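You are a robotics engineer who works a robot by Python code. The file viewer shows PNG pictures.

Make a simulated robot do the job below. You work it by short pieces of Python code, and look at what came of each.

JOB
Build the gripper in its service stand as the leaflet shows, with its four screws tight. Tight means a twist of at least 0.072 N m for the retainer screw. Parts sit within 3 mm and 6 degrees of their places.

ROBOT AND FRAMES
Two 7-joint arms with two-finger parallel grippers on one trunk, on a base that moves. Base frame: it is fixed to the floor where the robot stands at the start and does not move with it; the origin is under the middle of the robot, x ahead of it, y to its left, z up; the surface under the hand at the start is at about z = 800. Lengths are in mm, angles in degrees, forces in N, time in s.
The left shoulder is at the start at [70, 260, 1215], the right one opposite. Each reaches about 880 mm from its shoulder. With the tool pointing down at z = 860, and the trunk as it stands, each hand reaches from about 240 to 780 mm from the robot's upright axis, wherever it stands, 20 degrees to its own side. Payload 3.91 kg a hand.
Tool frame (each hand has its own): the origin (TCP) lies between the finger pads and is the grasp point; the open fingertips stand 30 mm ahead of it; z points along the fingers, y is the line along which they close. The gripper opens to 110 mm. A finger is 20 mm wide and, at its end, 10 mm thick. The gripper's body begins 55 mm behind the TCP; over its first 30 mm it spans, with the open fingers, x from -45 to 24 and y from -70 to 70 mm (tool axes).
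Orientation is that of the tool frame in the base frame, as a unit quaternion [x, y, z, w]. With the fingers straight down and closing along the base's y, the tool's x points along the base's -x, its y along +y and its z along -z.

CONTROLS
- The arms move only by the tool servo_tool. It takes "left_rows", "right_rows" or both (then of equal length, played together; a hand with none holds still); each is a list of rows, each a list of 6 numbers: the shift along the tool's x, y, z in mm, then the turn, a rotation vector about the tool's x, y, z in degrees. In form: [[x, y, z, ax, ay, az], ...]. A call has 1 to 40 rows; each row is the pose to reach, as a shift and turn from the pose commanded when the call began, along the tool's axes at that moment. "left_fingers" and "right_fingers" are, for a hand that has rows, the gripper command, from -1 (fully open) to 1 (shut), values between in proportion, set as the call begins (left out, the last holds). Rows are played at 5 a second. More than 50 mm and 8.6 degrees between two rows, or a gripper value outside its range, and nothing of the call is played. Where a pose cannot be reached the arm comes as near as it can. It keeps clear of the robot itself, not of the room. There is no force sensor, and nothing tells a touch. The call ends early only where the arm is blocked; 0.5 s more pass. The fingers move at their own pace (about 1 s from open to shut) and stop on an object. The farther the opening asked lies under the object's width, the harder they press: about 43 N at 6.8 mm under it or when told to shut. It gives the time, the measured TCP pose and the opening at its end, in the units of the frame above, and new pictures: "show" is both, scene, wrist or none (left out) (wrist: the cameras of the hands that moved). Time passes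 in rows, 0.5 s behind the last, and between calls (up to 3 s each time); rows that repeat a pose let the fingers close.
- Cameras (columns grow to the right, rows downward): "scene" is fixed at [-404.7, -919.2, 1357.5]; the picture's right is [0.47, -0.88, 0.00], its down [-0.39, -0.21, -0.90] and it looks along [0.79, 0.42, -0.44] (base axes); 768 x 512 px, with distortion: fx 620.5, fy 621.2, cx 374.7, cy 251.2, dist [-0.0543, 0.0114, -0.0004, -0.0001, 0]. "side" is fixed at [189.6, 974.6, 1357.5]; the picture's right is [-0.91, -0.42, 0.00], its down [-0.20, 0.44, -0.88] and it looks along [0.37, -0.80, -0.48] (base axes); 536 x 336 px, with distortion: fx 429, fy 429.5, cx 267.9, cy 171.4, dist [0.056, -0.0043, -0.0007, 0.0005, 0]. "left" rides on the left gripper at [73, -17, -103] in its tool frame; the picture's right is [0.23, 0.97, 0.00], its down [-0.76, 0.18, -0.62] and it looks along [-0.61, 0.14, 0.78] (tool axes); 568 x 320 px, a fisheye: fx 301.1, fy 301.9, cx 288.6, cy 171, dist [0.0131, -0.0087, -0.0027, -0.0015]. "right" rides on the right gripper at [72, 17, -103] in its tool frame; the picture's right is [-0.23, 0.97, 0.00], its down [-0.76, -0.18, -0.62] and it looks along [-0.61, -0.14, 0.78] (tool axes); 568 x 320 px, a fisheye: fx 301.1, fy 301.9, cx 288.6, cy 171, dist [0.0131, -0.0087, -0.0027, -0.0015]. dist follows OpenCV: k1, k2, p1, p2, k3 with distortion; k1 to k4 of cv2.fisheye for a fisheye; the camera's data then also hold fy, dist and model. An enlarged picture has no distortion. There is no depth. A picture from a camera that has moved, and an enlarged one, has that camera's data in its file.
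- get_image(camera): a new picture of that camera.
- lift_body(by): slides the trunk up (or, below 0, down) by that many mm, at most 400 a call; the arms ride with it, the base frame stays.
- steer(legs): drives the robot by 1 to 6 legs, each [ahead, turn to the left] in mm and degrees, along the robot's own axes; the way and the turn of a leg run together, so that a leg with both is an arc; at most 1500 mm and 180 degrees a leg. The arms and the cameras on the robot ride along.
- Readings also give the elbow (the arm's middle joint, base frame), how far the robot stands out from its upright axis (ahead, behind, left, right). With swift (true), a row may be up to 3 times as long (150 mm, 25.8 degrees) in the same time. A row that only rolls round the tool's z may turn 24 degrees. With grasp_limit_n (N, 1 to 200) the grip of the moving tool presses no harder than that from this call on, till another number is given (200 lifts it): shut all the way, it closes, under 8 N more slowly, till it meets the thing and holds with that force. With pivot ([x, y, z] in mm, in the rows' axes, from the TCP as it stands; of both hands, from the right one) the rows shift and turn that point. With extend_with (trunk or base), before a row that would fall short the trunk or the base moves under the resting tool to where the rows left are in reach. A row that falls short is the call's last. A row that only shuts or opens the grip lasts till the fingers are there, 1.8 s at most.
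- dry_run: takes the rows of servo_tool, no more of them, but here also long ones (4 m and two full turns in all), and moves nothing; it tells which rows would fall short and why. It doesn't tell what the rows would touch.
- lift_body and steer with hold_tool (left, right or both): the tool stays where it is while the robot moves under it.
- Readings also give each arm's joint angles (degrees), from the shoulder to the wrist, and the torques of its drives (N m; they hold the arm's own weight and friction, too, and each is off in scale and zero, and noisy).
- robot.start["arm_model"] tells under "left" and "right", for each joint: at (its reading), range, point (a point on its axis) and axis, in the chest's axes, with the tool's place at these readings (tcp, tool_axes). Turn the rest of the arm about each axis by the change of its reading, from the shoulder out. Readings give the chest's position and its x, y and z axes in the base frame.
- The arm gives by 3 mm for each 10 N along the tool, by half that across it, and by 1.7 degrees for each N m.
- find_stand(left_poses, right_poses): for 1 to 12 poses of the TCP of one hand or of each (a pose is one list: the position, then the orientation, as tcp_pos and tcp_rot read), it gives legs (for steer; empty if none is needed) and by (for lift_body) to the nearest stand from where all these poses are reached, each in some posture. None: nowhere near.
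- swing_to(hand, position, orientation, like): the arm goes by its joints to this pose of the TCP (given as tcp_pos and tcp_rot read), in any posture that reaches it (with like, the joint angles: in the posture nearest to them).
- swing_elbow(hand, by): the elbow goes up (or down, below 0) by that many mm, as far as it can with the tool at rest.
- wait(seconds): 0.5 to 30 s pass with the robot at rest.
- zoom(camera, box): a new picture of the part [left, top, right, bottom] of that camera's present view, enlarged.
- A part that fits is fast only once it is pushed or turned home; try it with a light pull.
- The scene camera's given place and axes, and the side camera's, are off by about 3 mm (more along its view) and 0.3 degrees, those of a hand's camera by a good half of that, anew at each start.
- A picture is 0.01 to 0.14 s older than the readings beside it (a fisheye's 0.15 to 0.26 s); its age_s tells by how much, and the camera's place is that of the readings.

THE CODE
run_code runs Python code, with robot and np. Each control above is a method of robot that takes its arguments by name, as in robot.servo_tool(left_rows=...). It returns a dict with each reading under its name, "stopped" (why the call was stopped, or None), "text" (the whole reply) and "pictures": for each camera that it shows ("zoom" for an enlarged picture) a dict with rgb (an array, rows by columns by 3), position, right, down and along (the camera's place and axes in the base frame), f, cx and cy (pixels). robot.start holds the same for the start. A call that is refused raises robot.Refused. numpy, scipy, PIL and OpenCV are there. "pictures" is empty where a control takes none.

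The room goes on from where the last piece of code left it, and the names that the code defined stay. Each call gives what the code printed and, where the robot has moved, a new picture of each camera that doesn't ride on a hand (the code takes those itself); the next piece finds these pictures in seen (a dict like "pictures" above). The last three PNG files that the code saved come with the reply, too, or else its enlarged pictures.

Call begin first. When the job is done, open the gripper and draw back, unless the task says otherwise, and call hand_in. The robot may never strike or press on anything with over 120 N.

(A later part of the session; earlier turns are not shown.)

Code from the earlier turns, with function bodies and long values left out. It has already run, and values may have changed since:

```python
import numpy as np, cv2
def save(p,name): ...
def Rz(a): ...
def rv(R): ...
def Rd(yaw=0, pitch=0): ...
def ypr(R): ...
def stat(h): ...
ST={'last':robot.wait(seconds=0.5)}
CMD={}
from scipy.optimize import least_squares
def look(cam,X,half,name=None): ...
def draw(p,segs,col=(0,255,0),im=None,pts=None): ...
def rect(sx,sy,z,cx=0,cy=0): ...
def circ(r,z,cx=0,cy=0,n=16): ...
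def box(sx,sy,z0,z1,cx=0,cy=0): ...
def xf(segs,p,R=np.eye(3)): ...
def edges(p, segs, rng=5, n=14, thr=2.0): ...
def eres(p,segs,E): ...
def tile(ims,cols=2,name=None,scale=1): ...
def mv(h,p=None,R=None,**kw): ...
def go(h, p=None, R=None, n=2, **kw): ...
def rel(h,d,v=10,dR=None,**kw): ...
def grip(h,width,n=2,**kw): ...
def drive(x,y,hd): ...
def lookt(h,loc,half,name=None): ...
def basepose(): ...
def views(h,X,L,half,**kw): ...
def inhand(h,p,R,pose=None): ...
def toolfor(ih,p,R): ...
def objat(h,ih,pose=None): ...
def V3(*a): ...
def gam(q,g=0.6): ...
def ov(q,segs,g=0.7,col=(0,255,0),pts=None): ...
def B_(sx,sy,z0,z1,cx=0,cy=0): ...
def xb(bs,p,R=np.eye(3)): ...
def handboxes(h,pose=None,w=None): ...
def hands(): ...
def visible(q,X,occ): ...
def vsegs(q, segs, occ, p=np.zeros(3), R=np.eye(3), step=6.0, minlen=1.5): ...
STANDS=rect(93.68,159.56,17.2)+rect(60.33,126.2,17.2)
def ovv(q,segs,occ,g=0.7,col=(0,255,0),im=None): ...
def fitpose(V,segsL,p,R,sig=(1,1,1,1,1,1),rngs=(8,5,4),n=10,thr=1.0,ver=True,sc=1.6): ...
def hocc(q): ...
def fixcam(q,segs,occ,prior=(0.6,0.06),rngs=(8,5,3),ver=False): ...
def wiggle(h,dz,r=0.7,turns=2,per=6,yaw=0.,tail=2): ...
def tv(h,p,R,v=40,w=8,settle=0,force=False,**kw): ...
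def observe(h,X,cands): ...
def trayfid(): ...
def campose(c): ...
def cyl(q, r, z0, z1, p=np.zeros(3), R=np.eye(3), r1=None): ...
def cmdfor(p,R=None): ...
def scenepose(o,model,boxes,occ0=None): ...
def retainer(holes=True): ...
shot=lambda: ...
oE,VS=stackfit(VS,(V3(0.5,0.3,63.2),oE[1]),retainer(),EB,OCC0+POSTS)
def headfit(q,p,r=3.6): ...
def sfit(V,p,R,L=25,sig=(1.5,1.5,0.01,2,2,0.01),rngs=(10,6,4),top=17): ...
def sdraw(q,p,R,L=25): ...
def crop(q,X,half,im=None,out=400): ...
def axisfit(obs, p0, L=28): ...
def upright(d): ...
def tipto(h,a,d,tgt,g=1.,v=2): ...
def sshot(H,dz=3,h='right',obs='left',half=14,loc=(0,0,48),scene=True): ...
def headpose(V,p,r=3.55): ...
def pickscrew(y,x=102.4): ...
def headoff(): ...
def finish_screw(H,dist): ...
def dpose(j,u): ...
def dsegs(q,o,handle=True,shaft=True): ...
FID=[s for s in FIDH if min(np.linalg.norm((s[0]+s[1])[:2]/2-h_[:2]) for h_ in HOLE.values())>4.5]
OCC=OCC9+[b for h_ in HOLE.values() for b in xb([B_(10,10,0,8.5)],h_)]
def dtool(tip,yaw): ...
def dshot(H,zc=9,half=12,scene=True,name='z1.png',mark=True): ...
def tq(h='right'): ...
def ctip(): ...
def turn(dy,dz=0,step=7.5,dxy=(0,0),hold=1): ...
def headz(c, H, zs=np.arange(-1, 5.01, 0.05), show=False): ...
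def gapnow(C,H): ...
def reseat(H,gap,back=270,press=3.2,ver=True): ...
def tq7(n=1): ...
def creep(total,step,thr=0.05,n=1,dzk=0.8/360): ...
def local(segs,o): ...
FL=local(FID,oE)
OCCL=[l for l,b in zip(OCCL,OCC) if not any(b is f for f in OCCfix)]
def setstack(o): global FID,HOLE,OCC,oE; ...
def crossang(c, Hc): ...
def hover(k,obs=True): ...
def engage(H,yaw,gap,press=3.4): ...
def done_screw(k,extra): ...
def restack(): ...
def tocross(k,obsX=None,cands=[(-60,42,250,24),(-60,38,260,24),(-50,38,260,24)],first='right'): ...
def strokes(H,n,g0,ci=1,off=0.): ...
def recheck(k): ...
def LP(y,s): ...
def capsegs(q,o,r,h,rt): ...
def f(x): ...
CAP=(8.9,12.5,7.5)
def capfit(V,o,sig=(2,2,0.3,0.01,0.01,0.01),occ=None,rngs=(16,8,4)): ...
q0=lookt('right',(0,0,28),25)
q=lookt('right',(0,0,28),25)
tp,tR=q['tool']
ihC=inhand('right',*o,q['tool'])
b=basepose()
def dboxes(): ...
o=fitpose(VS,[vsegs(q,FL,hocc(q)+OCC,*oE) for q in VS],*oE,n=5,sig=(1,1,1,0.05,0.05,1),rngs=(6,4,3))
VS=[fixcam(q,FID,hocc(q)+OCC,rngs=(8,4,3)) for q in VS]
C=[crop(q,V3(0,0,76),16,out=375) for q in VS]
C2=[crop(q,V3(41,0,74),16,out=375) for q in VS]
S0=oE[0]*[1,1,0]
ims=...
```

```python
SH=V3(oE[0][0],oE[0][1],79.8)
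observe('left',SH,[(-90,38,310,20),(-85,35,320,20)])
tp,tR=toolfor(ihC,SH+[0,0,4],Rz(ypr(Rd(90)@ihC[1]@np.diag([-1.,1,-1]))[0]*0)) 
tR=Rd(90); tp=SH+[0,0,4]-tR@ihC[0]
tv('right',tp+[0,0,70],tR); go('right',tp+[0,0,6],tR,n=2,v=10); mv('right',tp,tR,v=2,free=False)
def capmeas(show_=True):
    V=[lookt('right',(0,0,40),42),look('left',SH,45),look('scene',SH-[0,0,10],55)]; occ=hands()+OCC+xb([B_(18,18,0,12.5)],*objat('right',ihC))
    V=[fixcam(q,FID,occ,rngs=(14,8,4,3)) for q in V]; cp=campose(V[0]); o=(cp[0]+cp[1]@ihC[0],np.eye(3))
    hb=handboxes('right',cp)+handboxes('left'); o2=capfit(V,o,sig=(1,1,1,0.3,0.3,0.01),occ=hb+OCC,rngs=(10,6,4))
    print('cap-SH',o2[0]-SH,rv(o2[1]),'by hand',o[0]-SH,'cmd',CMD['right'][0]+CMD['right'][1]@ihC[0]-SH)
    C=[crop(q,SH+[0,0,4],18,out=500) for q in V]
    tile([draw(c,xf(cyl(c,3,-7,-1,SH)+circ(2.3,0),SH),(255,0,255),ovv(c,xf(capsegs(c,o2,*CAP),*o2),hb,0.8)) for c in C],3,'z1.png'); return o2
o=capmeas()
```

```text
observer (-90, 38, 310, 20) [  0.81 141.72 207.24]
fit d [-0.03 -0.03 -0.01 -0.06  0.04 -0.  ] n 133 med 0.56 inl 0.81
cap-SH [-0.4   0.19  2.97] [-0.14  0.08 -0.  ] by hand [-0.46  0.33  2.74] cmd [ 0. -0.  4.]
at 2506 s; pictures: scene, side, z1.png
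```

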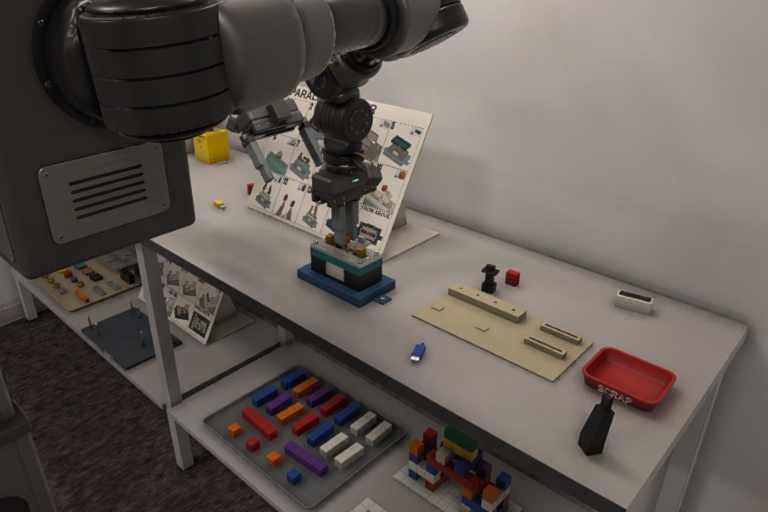

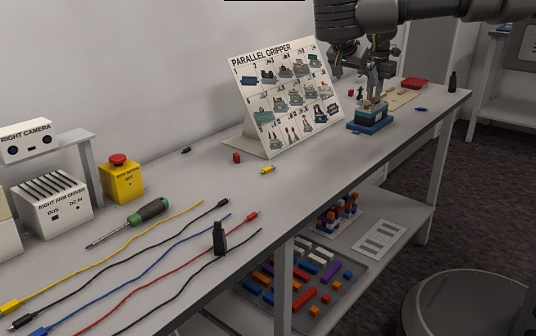

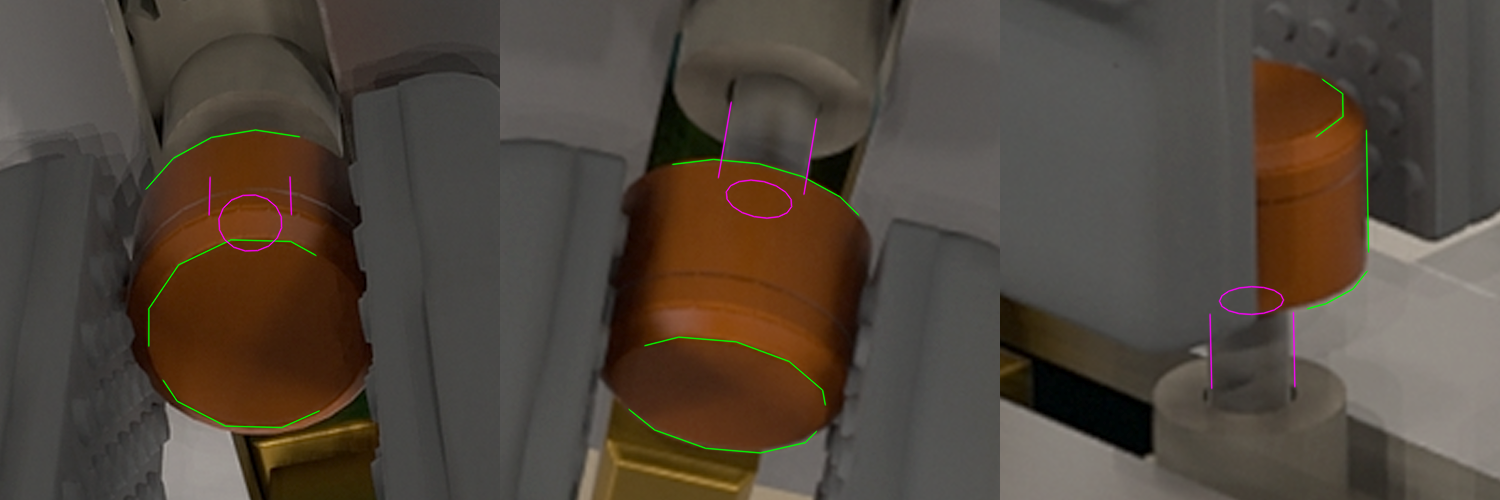

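```python
rel('right',(0.3,-0.15,-1.5),v=1); o=capmeas(); e=SH-o[0]
rel('right',(e[0]*0.5,e[1]*0.5,0),v=1)
dv=wiggle('right',(o[0][2]-SH[2])+3.5,r=0.35,turns=2); o=capmeas()
```

```text
fit d [-0.02 -0.03 -0.01 -0.06  0.04 -0.  ] n 134 med 0.54 inl 0.84
cap-SH [-0.23  0.39  0.74] [-0.14  0.1  -0.  ] by hand [-0.29  0.56  0.46] cmd [ 0.3  -0.15  2.5 ]
wiggle dev [-0.89  0.1   0.36] [0.07 0.09 0.11]
fit d [-0.02 -0.04 -0.01 -0.08  0.01  0.  ] n 133 med 0.58 inl 0.88
cap-SH [-0.21  0.37 -3.12] [-0.19  0.04 -0.  ] by hand [-0.24  0.58 -3.42] cmd [ 0.42 -0.34 -1.74]
at 2511 s; pictures: scene, side, z1.png
```

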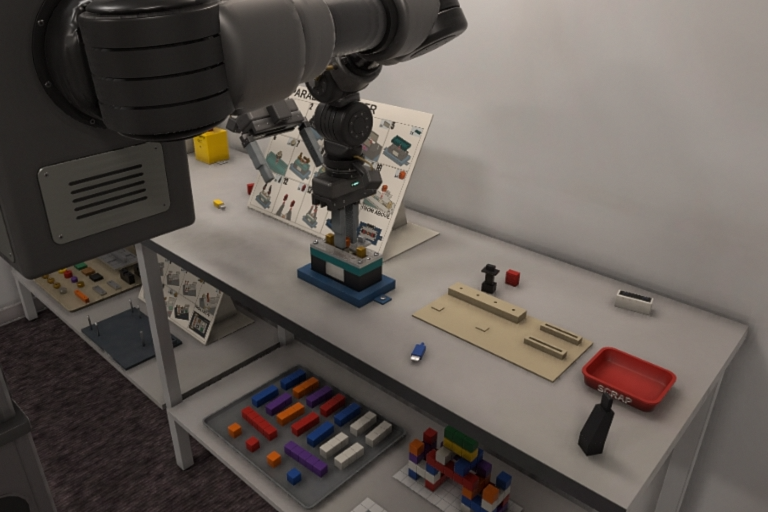

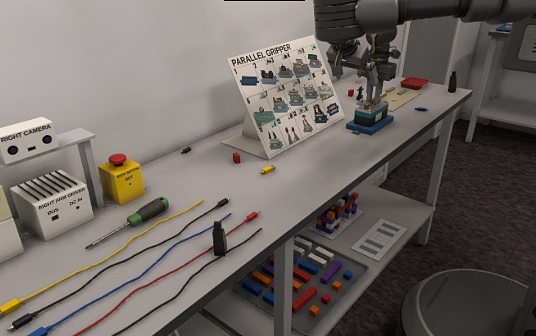

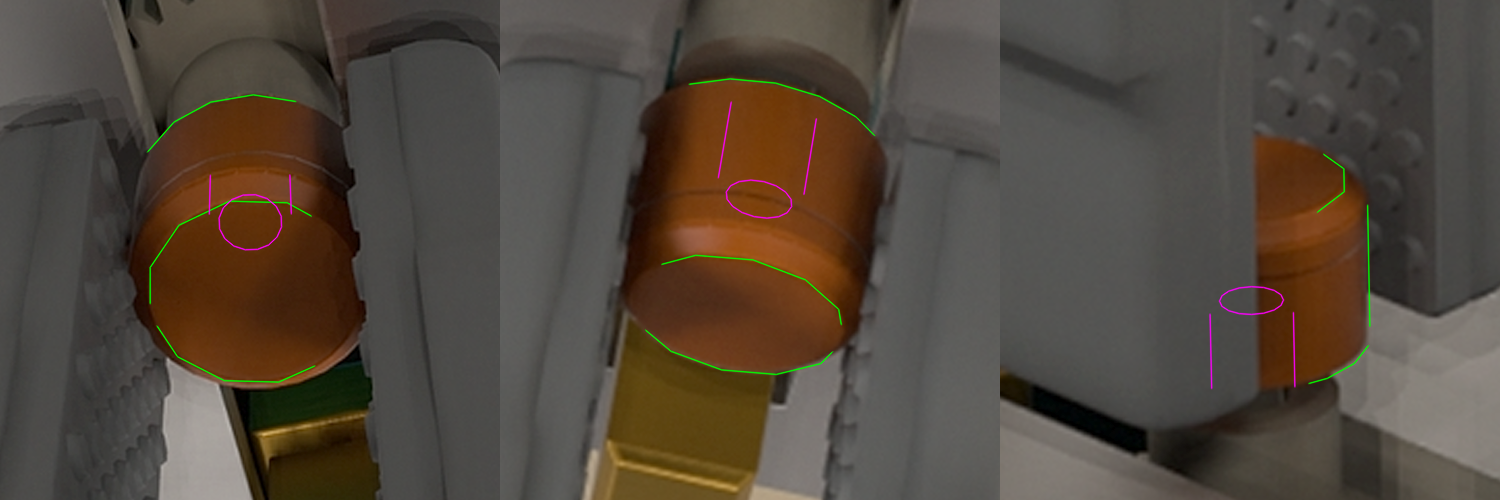

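```python
for i in range(7):
    rel('right',(0,-0.05,-1.5),v=1.5); o=capmeas(); cz=(CMD['right'][0]+CMD['right'][1]@ihC[0]-SH)[2]; ovt=(o[0][2]-SH[2])-cz+1.4; print('   give %.1f'%ovt, tq()[:4])
    if ovt>5.5: break
```

```text
fit d [-0.02 -0.03 -0.01 -0.06  0.02  0.  ] n 132 med 0.55 inl 0.86
cap-SH [ 0.18  0.56 -4.54] [-0.13  0.08 -0.  ] by hand [ 0.13  0.73 -4.85] cmd [ 0.42 -0.39 -3.24]
   give 0.1 [22.78  2.01  5.59 -1.26]
fit d [-0.02 -0.03 -0.01 -0.05  0.01  0.  ] n 130 med 0.56 inl 0.78
cap-SH [ 0.25  0.7  -5.81] [-0.07  0.06 -0.  ] by hand [ 0.21  0.87 -6.  ] cmd [ 0.42 -0.44 -4.74]
   give 0.3 [23.21  2.09  5.64 -1.33]
fit d [-0.05 -0.02 -0.02 -0.05  0.04 -0.  ] n 132 med 0.54 inl 0.86
cap-SH [-0.43  0.06 -6.97] [-0.13  0.01  0.  ] by hand [-0.48  0.24 -7.23] cmd [ 0.42 -0.49 -6.24]
   give 0.7 [23.09  1.7   5.51 -1.3 ]
fit d [-0.05 -0.03 -0.02 -0.08  0.04  0.  ] n 133 med 0.60 inl 0.70
cap-SH [-0.32  0.33 -7.86] [-0.26 -0.    0.  ] by hand [-0.38  0.39 -7.94] cmd [ 0.42 -0.54 -7.74]
   give 1.3 [21.73  2.39  4.7  -1.28]
fit d [-0.03 -0.02 -0.01 -0.06  0.02  0.  ] n 131 med 0.53 inl 0.88
cap-SH [-0.33  0.61 -7.74] [-0.16 -0.01  0.  ] by hand [-0.34  0.76 -7.96] cmd [ 0.42 -0.59 -9.24]
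   give 2.9 [20.81  1.85  4.58 -1.26]
fit d [-0.   -0.03 -0.02 -0.03 -0.03  0.  ] n 131 med 0.46 inl 0.89
cap-SH [-0.33  0.76 -7.69] [-0.05 -0.09  0.  ] by hand [-0.3   0.9  -7.74] cmd [  0.42  -0.64 -10.74]
   give 4.4 [18.25  1.38  3.89 -1.37]
fit d [-0.01 -0.04 -0.02 -0.06 -0.05 -0.  ] n 132 med 0.51 inl 0.77
cap-SH [-0.42  0.4  -7.92] [-0.19 -0.14 -0.  ] by hand [-0.4   0.48 -7.96] cmd [  0.42  -0.69 -12.24]
   give 5.7 [17.33  1.58  3.05 -0.46]
at 2520 s; pictures: scene, side, z1.png
```

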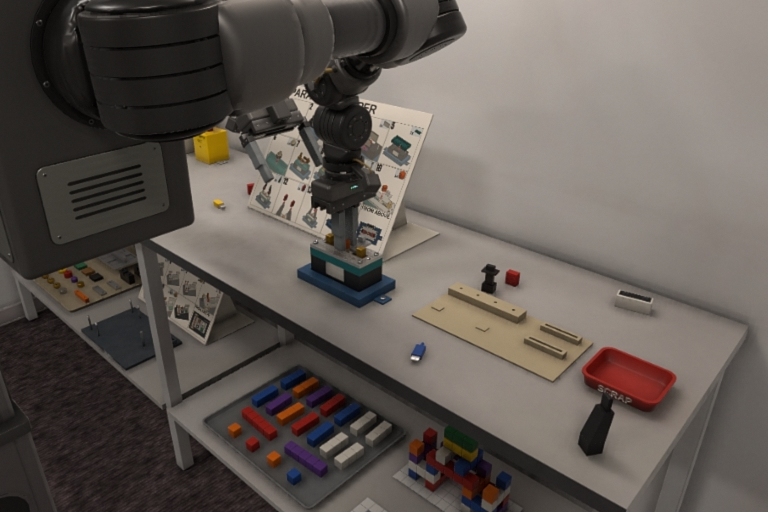

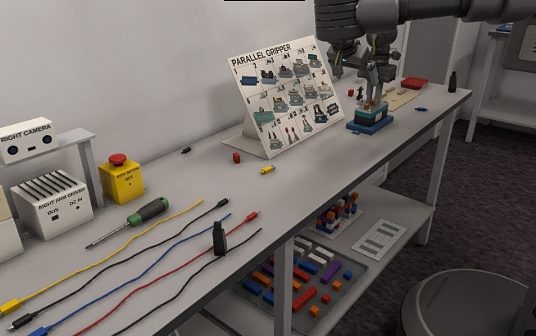

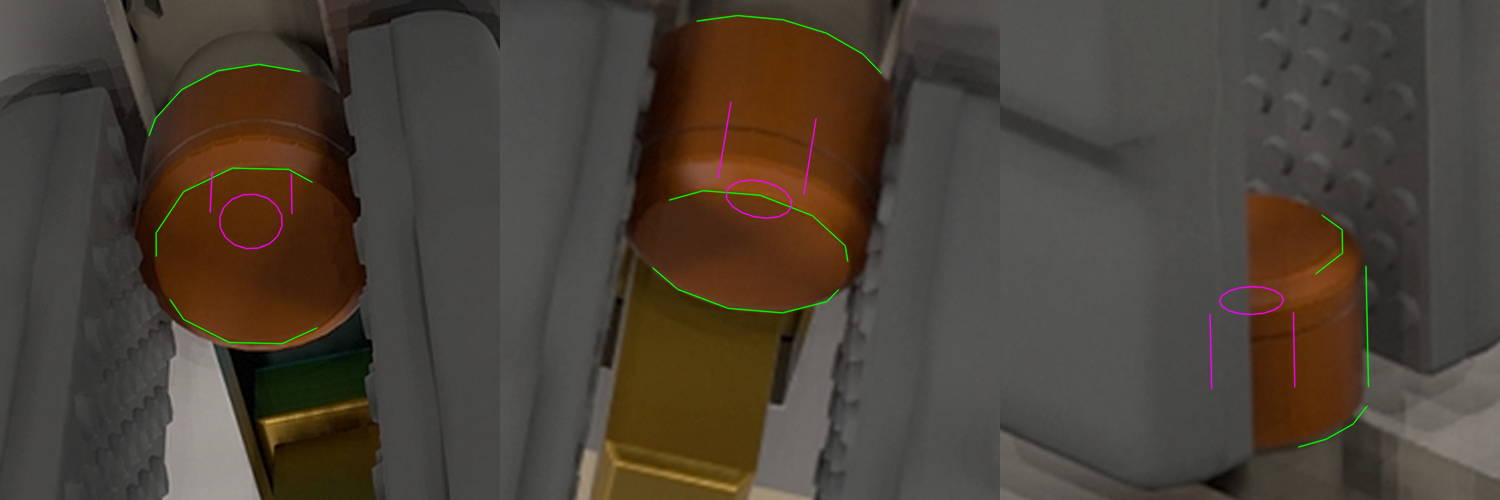

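```python
rel('right',(0,0,4.2),v=1.5)
for i in range(3):
    rel('right',(0,0,1.0),v=1); o=capmeas(); cz=(CMD['right'][0]+CMD['right'][1]@ihC[0]-SH)[2]; ovt=(o[0][2]-SH[2])-cz+1.4; print('   give %.1f'%ovt, tq()[:4])
    if o[0][2]-SH[2]>-7.2: break
```

```text
fit d [-0.03 -0.03 -0.02 -0.04  0.01  0.  ] n 136 med 0.48 inl 0.86
cap-SH [-0.27 -0.14 -7.3 ] [-0.13 -0.02  0.  ] by hand [-0.24  0.06 -7.6 ] cmd [ 0.42 -0.69 -7.04]
   give 1.1 [21.67  2.42  4.56 -1.11]
fit d [-0.02 -0.04 -0.02 -0.08 -0.01  0.  ] n 134 med 0.52 inl 0.84
cap-SH [-0.11 -0.16 -7.27] [-0.2  -0.04  0.  ] by hand [-0.12  0.03 -7.52] cmd [ 0.42 -0.69 -6.04]
   give 0.2 [22.77  1.59  5.53 -1.18]
fit d [-0.01 -0.04 -0.02 -0.08 -0.05  0.  ] n 136 med 0.61 inl 0.72
cap-SH [ 0.1  -0.26 -7.11] [-0.23 -0.13  0.  ] by hand [ 0.06 -0.17 -7.2 ] cmd [ 0.42 -0.69 -5.04]
   give -0.7 [23.7   2.    6.04 -1.39]
at 2525 s; pictures: scene, side, z1.png
```

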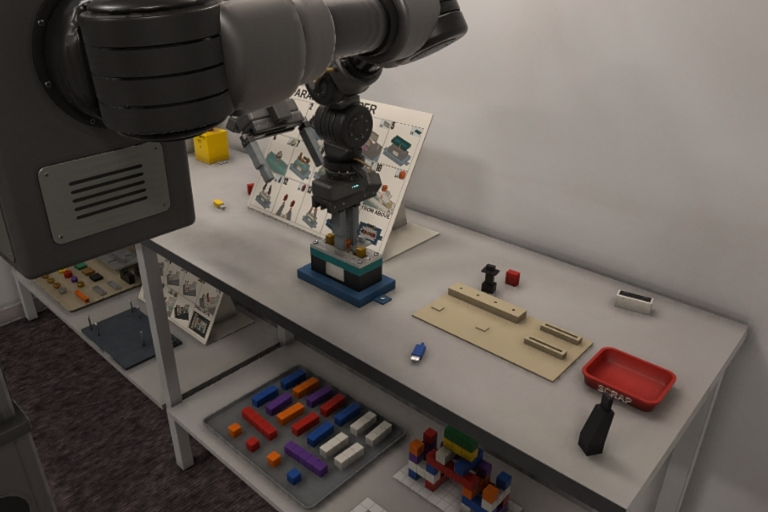

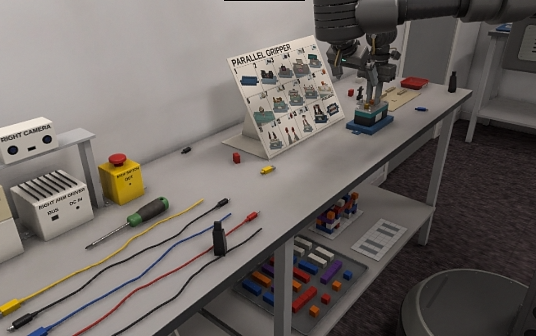

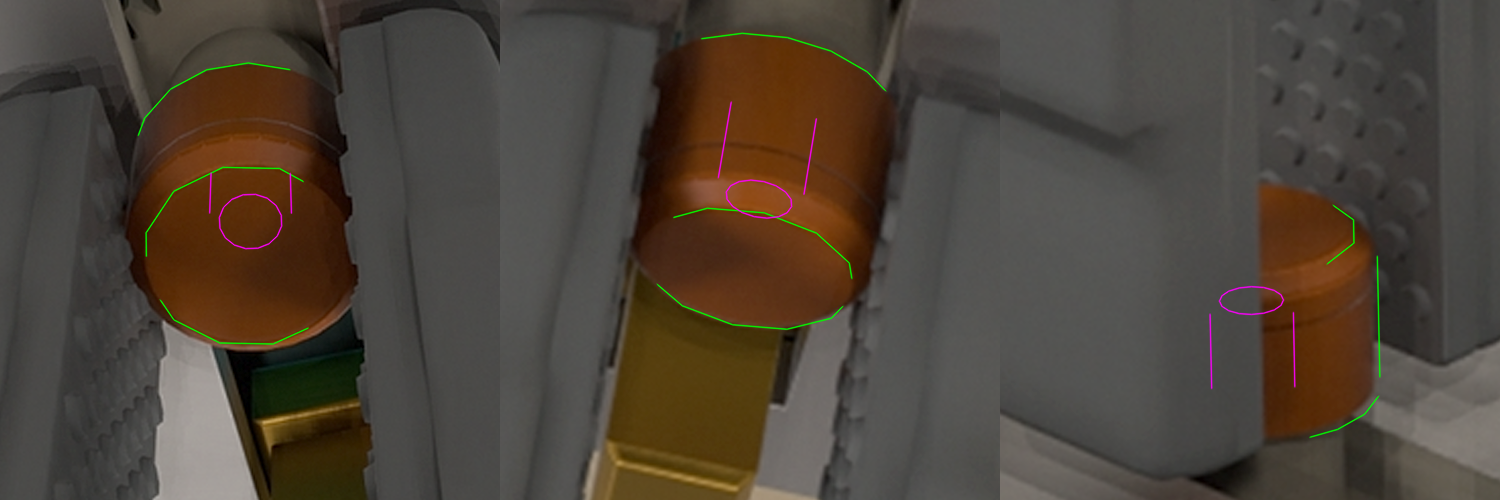

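```python
rel('right',(0,0,1.2),v=1); o=capmeas(); cz=(CMD['right'][0]+CMD['right'][1]@ihC[0]-SH)[2]; print('   give %.1f'%((o[0][2]-SH[2])-cz+1.4), tq()[:4])
rel('right',(0,0,-7.5),v=1.5); o=capmeas(); print(tq()[:4]); rel('right',(0,0,4.8),v=1.5)
grip('right',30,5); rel('right',(0,0,40),v=6)
V=[lookt('right',(0,0,75),45),look('left',SH,45),look('scene',SH-[0,0,10],55)]; occ=hands()+OCC+xb([B_(18,18,-7.5,5)],SH)
V=[fixcam(q,FID,occ,rngs=(14,8,4,3)) for q in V]; oCap=capfit(V,(SH-[0,0,7.5],np.eye(3)),sig=(1,1,1,1,1,0.01),occ=hands()+OCC,rngs=(10,6,4)); print(oCap[0]-SH,rv(oCap[1]))
C=[crop(q,SH-[0,0,3],18,out=500) for q in V]; tile([ov(c,xf(capsegs(c,oCap,*CAP),*oCap),0.8) for c in C],3,'z1.png')
```

```text
fixcam left [ 0.09  0.47 -2.54  0.02 -0.02 -0.12] 0.51 32
fit d [-0.02 -0.04 -0.02 -0.06 -0.03  0.  ] n 136 med 0.51 inl 0.86
cap-SH [ 0.    0.04 -6.9 ] [-0.17 -0.09  0.  ] by hand [-0.01  0.21 -7.12] cmd [ 0.42 -0.69 -3.84]
   give -1.7 [25.4   2.24  6.67 -1.73]
fit d [-0.02 -0.03 -0.02 -0.04 -0.03  0.  ] n 133 med 0.50 inl 0.86
cap-SH [-0.3   0.4  -7.43] [-0.15 -0.1   0.  ] by hand [-0.28  0.57 -7.62] cmd [  0.42  -0.69 -11.34]
[17.48  1.65  3.16 -0.55]
fixcam left [ 0.71  0.45 -2.73  0.02 -0.04 -0.05] 0.4 36
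fit d [-0.   -0.03  0.   -0.27  0.04  0.  ] n 231 med 0.37 inl 0.85
[-0.84 -0.02 -7.18] [-1.55 -0.14  0.  ]
at 2533 s; pictures: scene, side, z1.png
```

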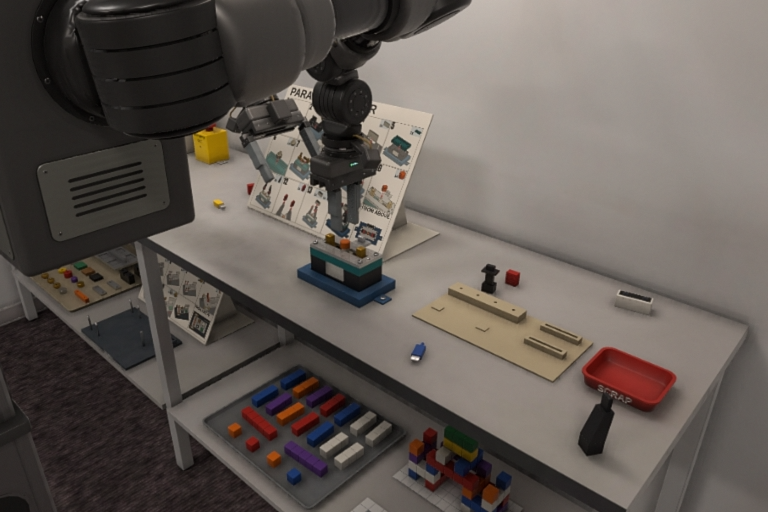

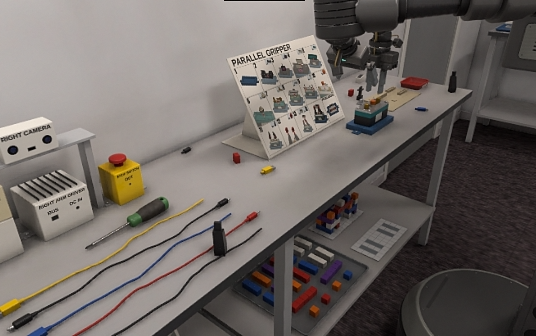

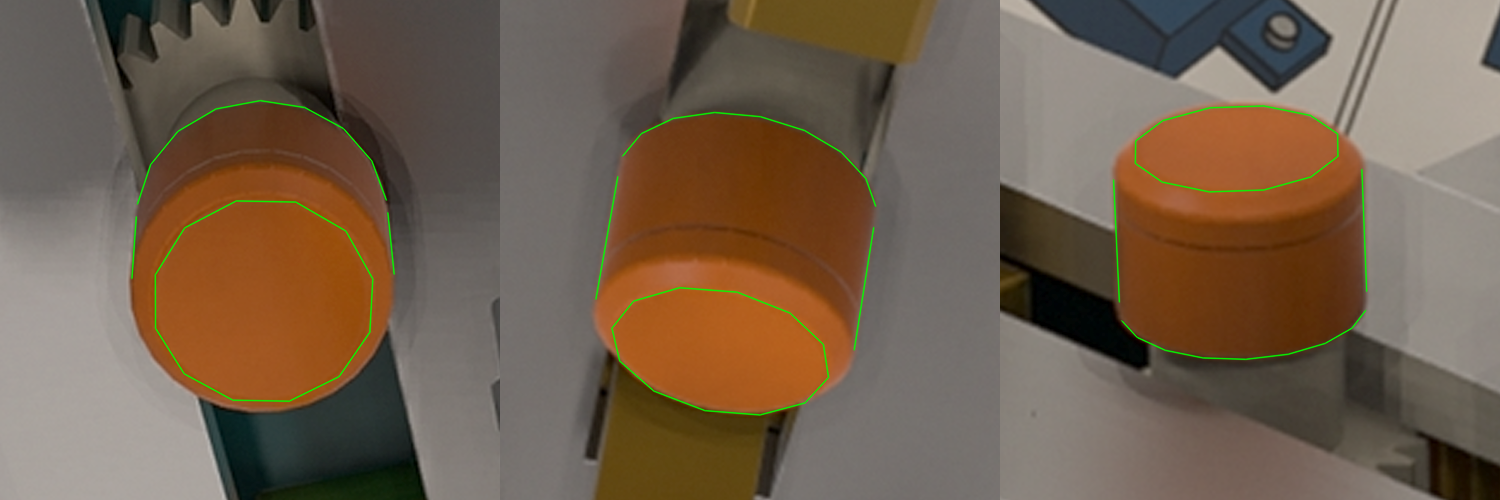

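```python
OCCL+=[(V3(-0.5,0,0),np.eye(3),V3(-9,-9,10),V3(9,9,22.6))]; setstack(oE)
mv('right',CMD['right'][0]+[0,0,50],width=110); tv('right',V3(-30,-300,230),Rd(120))
def finger(b=(21,21.5,18),s=(13,20,61.5,9),t=(5.6,13.8,81.5,9)):
    r0=rect(b[0],b[1],0); r1=rect(b[0],b[1],b[2]); r2=rect(s[0],s[1],s[2],s[3]); r3=rect(t[0],t[1],s[2],t[3]); r4=rect(t[0],t[1],t[2],t[3])
    return r0+r2+r4+[(r0[i][0],r1[i][0]) for i in range(4)]+[(r1[i][0],r2[i][0]) for i in range(4)]+[(r3[i][0],r4[i][0]) for i in range(4)]
def fboxes(b=(21,21.5,18),s=(13,20,61.5,9),t=(5.6,13.8,81.5,9)):
    o=[B_(b[0],b[1],0,b[2]),B_(t[0],t[1],s[2],t[2],t[3])]; n=8
    for i in range(n):
        u0,u1=i/n,(i+1)/n; lo=max(-b[0]/2+(s[3]-s[0]/2+b[0]/2)*u for u in(u0,u1)); hi=min(b[0]/2+(s[3]+s[0]/2-b[0]/2)*u for u in(u0,u1))
        o.append(B_(hi-lo,b[1]+(s[1]-b[1])*u1,b[2]+(s[2]-b[2])*u0,b[2]+(s[2]-b[2])*u1,(hi+lo)/2))
    return o
oF1=(V3(-89.6,-517.2,0),Rz(-35.7))
VF=views('right',oF1[0]+[0,0,40],[(100,30,290,22),(170,30,290,22),(235,30,290,22)],55)
tile([ovv(q,xf(finger(),*oF1),xb(fboxes(),*oF1),0.5) for q in VF],3,'z1.png')
```

```text
(100, 30, 290, 22) path bad: m7 137 margin -2 err 0.0 q [  97.   55. -149.   42.  -67.   69.  -24.]
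(170, 30, 290, 22) path bad: m7 106 margin -36 err 0.0 q [  91.   22. -183.   33.  -55.   86.  -66.]
at 2541 s; pictures: scene, side, z1.png
```

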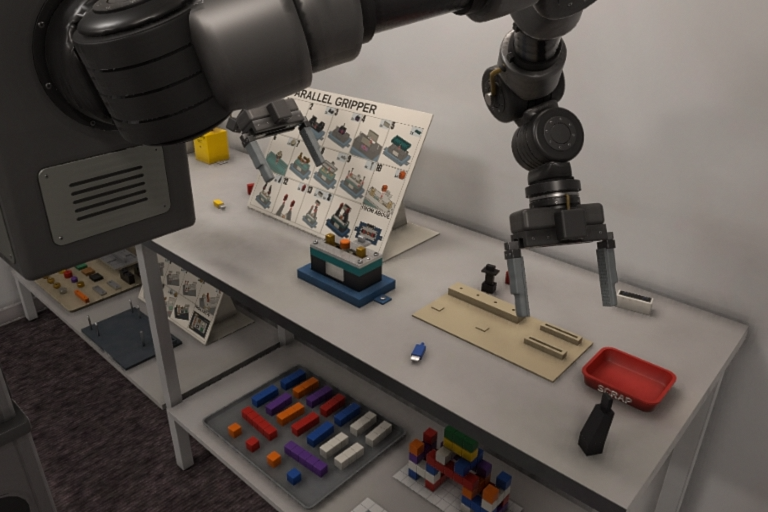

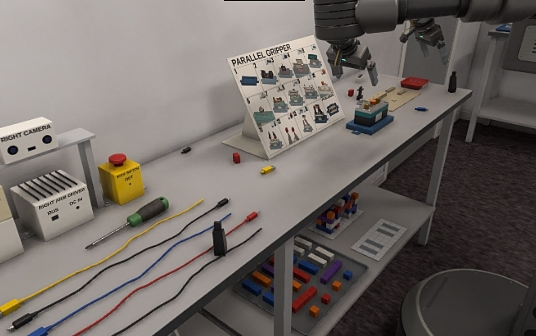

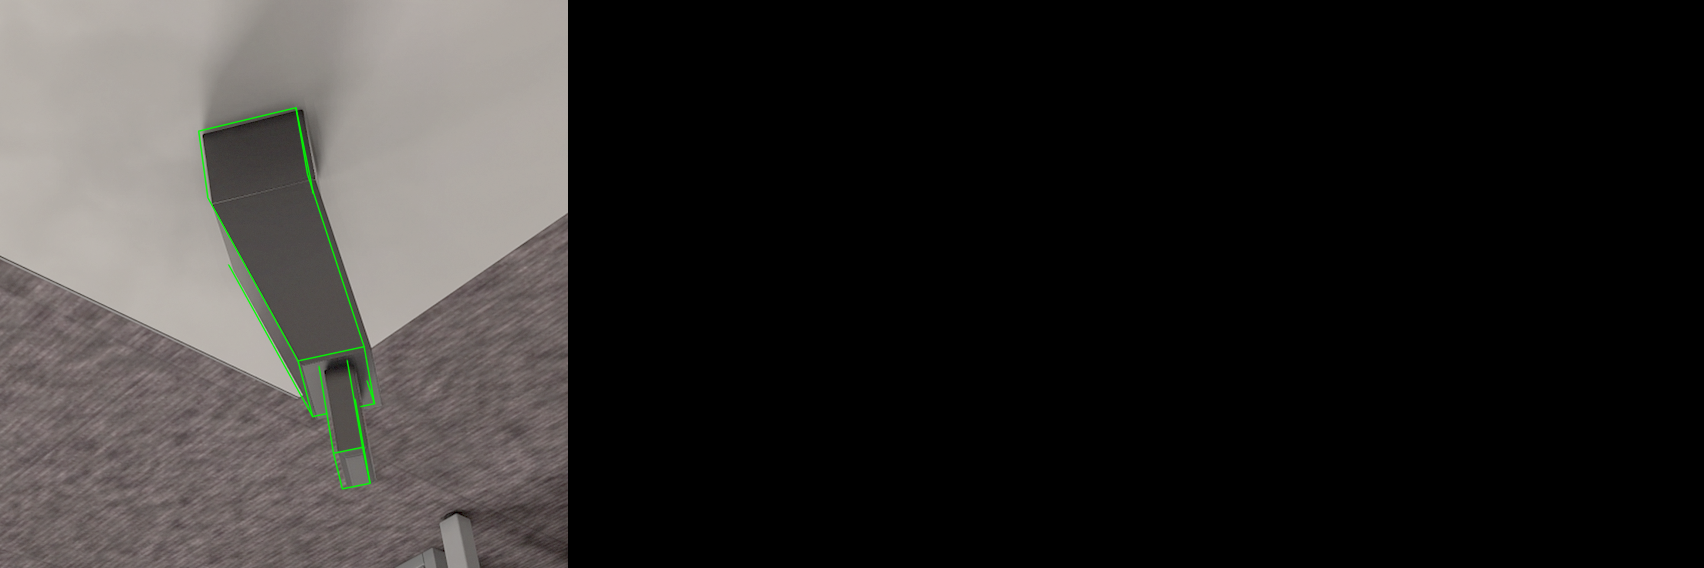

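```python
VF+=views('right',oF1[0]+[0,0,40],[(285,28,290,22),(190,12,280,22),(144,5,280,22)],55)
def fmod(x): return dict(b=(x[0],x[1],x[2]),s=(x[3],x[4],x[5],x[6]),t=(x[7],x[8],x[9],x[6]))
def dimfit(V,o,mk,bx,x0,sig,rngs=(8,5,3),camfree=0.5):
    x=np.r_[np.zeros(4),x0,np.zeros(3*len(V))]; n=len(x0)
    def pose(x,i=None): return (o[0]+x[:3]+(0 if i is None else x[4+n+3*i:7+n+3*i]),Rz(x[3])@o[1])
    for rng in rngs:
        P=[]
        for i,q in enumerate(V):
            S=mk(x[4:4+n]); oo=pose(x,i); occ=xb(bx(x[4:4+n]),*oo)+hocc(q); E=edges(q,xf(S,*oo),rng,8,1.0)
            X=np.array([oo[0]+oo[1]@(S[k][0]+(S[k][1]-S[k][0])*t) for k,t,*_ in E]); v=visible(q,X,occ); P.append([e for e,k in zip(E,v) if k])
        def f(x):
            S=mk(x[4:4+n]); r=np.concatenate([eres(q,xf(S,*pose(x,i)),E) for i,(q,E) in enumerate(zip(V,P))])/1.2
            return np.r_[np.sign(r)*np.sqrt(np.log1p(r*r)),x[:4]/[3,3,0.5,3],(x[4:4+n]-x0)/sig,x[4+n:]/camfree]
        x=least_squares(f,x).x
    print('pose',pose(x)[0],rv(pose(x)[1]),'dims',x[4:4+n]); return pose(x),x[4:4+n],[pose(x,i) for i in range(len(V))]
x0=np.array([21,21.5,18,13,20,61.5,9,5.6,13.8,81.5])
oF1,xF,oi=dimfit(VF,oF1,lambda x:finger(**fmod(x)),lambda x:fboxes(**fmod(x)),x0,1.0)
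FM=finger(**fmod(xF)); FB=fboxes(**fmod(xF))
tile([ovv(q,xf(FM,*o),xb(FB,*o),0.5) for q,o in zip(VF,oi)],2,'z1.png')
```

```text
pose [ -89.46 -518.28    0.33] [  0.     0.   -34.91] dims [21.78 21.56 18.98 13.66 19.89 61.99  8.95  5.7  13.8  80.96]
at 2550 s; pictures: scene, side, z1.png
```

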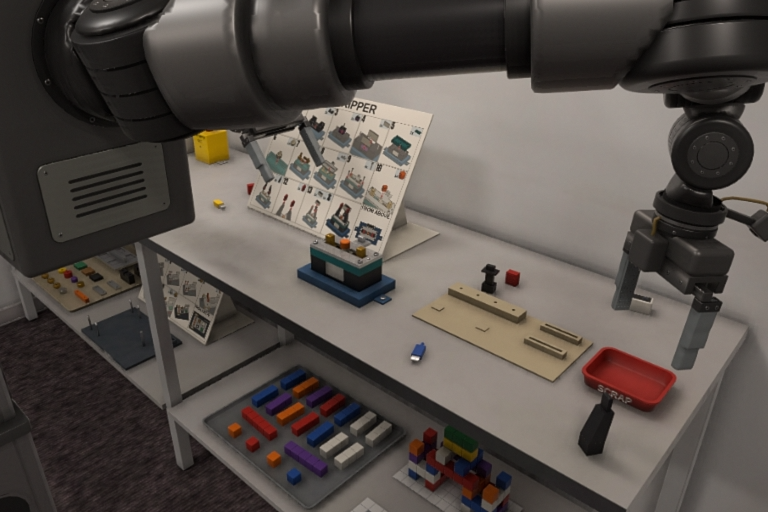

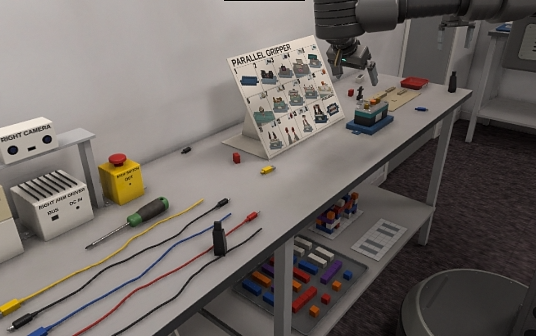

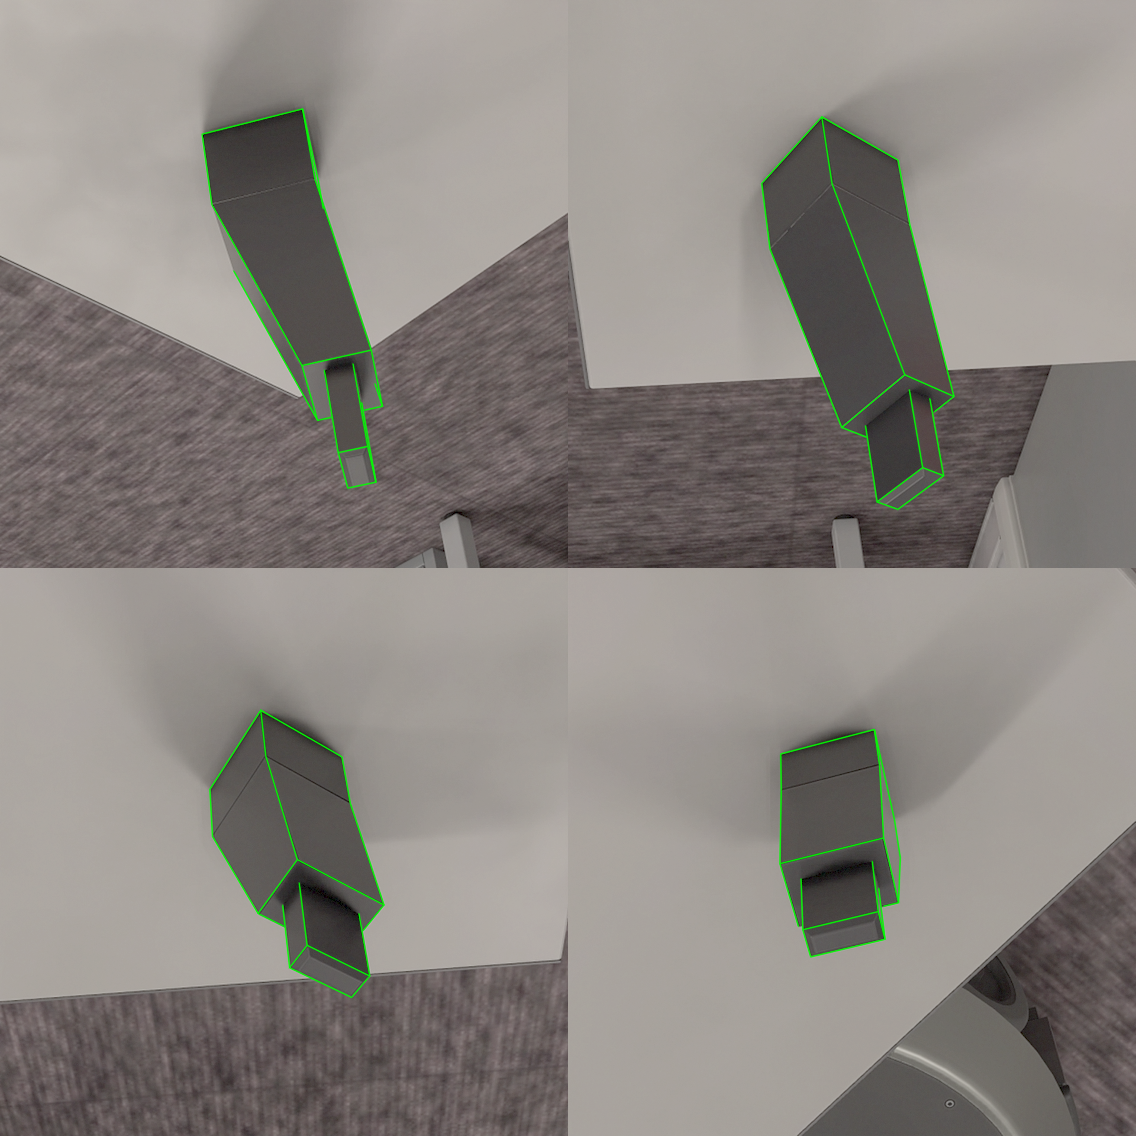

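```python
def ownfit(h,o,M,Bx,loc,half,sig=(2,2,0.3,0.05,0.05,2),rngs=(14,8,4,3)):
    q=lookt(h,loc,half); 
    for k in range(2): o=fitpose([q],vsegs(q,M,hocc(q)+xb(Bx,*o),*o),*o,n=8,sig=sig,rngs=rngs if k==0 else (4,3),ver=k==1)
    ih=inhand(h,*o,q['tool']); print('in hand',ih[0],'rot',rv(ih[1]@np.diag([1.,-1,-1]).T) if ih[1][0,0]>0 else rv(ih[1]@np.diag([-1.,1,-1]).T))
    return o,ih,ovv(q,xf(M,*o),hocc(q)+xb(Bx,*o),0.5)
gR=Rd(145.1); gp=oF1[0]+oF1[1]@V3(2,0,45)
tv('right',gp+[0,0,100],gR,width=44); go('right',gp+[0,0,76],gR,n=2,v=10)
o,ih,im0=ownfit('right',oF1,FM,FB,(0,0,85),45)
mv('right',gp+[0,0,8],gR,v=8,free=False); mv('right',gp,gR,v=3,free=False)
o,ih,im1=ownfit('right',o,FM,FB,(0,0,10),50); tile([im0,im1],2,'z1.png'); stat('right')
```

```text
fit d [ 0.03 -0.03  0.1   0.01 -0.01  0.01] n 170 med 0.28 inl 0.93
in hand [ -2.    -0.3  120.02] rot [-0.04 -0.05  0.39]
fit d [-0.02 -0.   -0.05 -0.02  0.01 -0.01] n 160 med 0.25 inl 0.90
in hand [-1.62 -0.4  44.86] rot [ 0.04 -0.05  0.28]
right p [ -89.26 -519.3    44.9 ] ypr [145.17   0.1    0.05] w 44.0 q [88.8, 66.6, -123.8, 95.0, -55.2, -3.4, -27.5] dcmd [-1.44  0.12 -0.43]
at 2558 s; pictures: scene, side, z1.png
```

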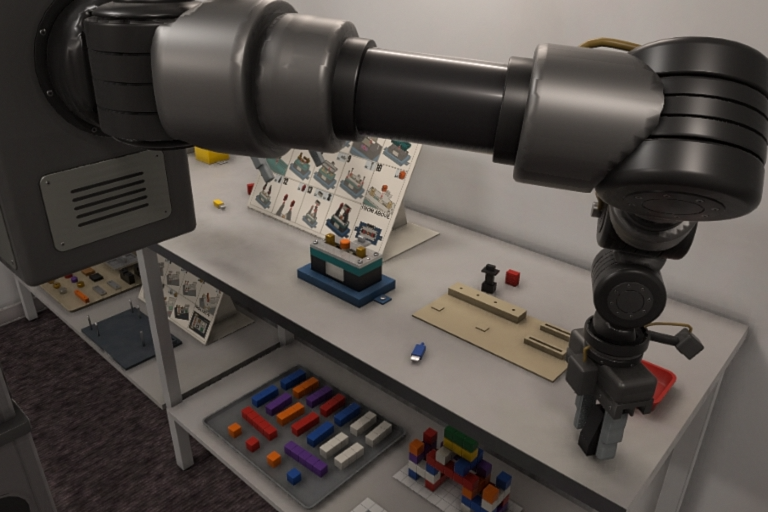

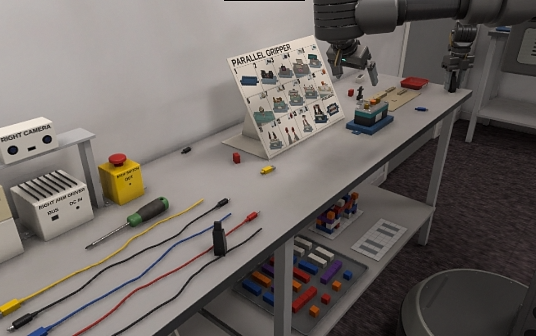

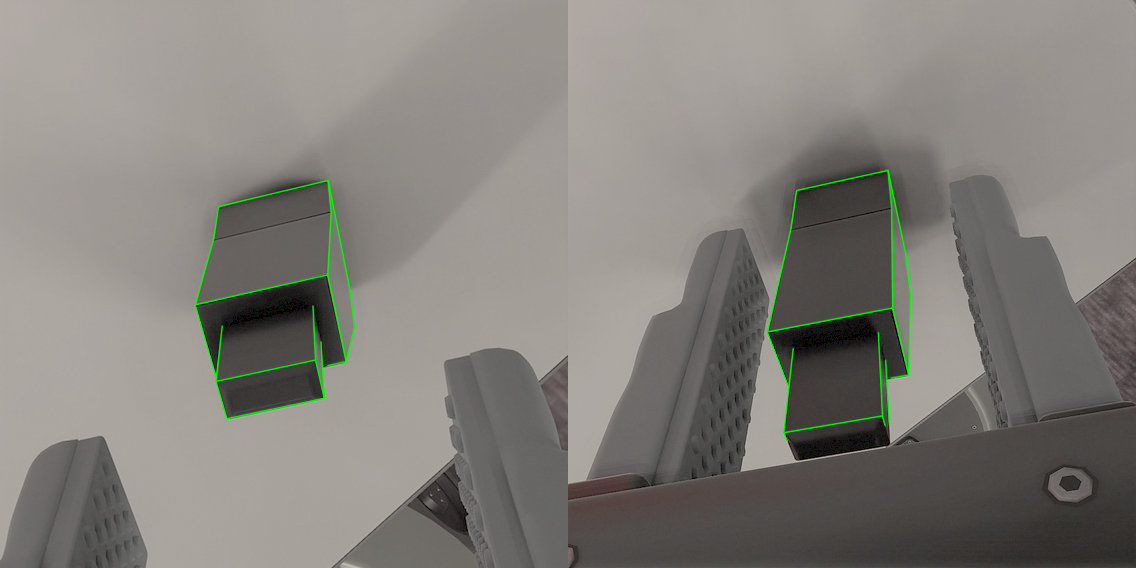

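```python
rel('right',gR@V3(0,-0.6,0),v=1); print(grip('right',0,8,grasp_limit_n=45)); rel('right',(0,0,12),v=3); rel('right',(0,0,50),v=10)
o,ihF,im=ownfit('right',objat('right',(V3(-1.6,0.2,44.9),ih[1])),FM,FB,(0,0,10),50,sig=(1,1,0.5,0.5,0.7,0.5)); save(im,'z2.png')
mv('right',CMD['right'][0]+[0,0,100]); tv('right',V3(-40,-260,230),Rd(110))
PM=box(11.8,11.8,69.5,82.4)+rect(10,10,83.3)
def postfit(V,y):
    o=(V3(oE[0][0],oE[0][1]+y,0),oE[1]); bx=[B_(11.8,11.8,60,82.4)]
    oc=[b for b in OCC if not (abs((b[0]+b[1]@((b[2]+b[3])/2))[1]-o[0][1])<4 and (b[3]-b[2])[1]<14)]
    for k in range(2): o=fitpose(V,[vsegs(q,PM,hocc(q)+oc+xb(bx,*o),*o) for q in V],*o,n=5,sig=(1,1,0.7,0.5,0.5,1),rngs=(8,5,3) if k==0 else (3,),ver=k==1)
    print('post',o[0]-oE[0]*[1,1,0],rv(o[1])); return o,[ovv(crop(q,o[0]+[0,0,77],15,out=375),xf(PM,*o),xb(bx,*o),0.8) for q in V]
VS=views('left',V3(0,0,72),[(-100,25,260,22),(-25,25,260,22),(-60,35,280,22)],62); VS.append(look('scene',V3(0,0,55),70))
VS=[fixcam(q,STANDS,hocc(q)+OCC,rngs=(14,8,4,3)) for q in VS]
o=fitpose(VS,[vsegs(q,FL,hocc(q)+OCC,*oE) for q in VS],*oE,n=5,sig=(1,1,1,0.05,0.05,1),rngs=(6,4,3)); setstack(o); print('stack',o[0],rv(o[1]))
VS=[fixcam(q,FID,hocc(q)+OCC,rngs=(8,4,3)) for q in VS]
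oPp,i1=postfit(VS,39.5); oPm,i2=postfit(VS,-39.2); tile(i1+i2,4,'z1.png')
```

```text
21.3
fit d [-0.07 -0.   -0.12 -0.07  0.02 -0.03] n 86 med 0.49 inl 0.98
in hand [-2.64  0.44 44.7 ] rot [-0.34 -0.19 -0.03]
(-25, 25, 260, 22) path bad: m7 -2 margin -0 err 0.0 q [ 115.   -5. -131.  126.  -44.  -26. -174.]
fit d [-0.12 -0.03  0.06 -0.04 -0.03 -0.08] n 622 med 0.52 inl 0.82
stack [ 0.7  -1.06 62.6 ] [-0.08 -0.1  -0.05]
fit d [-0.21  0.3  -0.    0.22  0.17  0.01] n 176 med 0.47 inl 0.78
post [-0.12 40.24  0.73] [0.45 0.39 0.05]
fit d [ 0.12  0.1   0.01  0.07 -0.07  0.  ] n 164 med 0.65 inl 0.81
post [ -0.26 -38.53   0.85] [-0.02 -0.27 -0.13]
at 2571 s; pictures: scene, side, z2.png, z1.png
```

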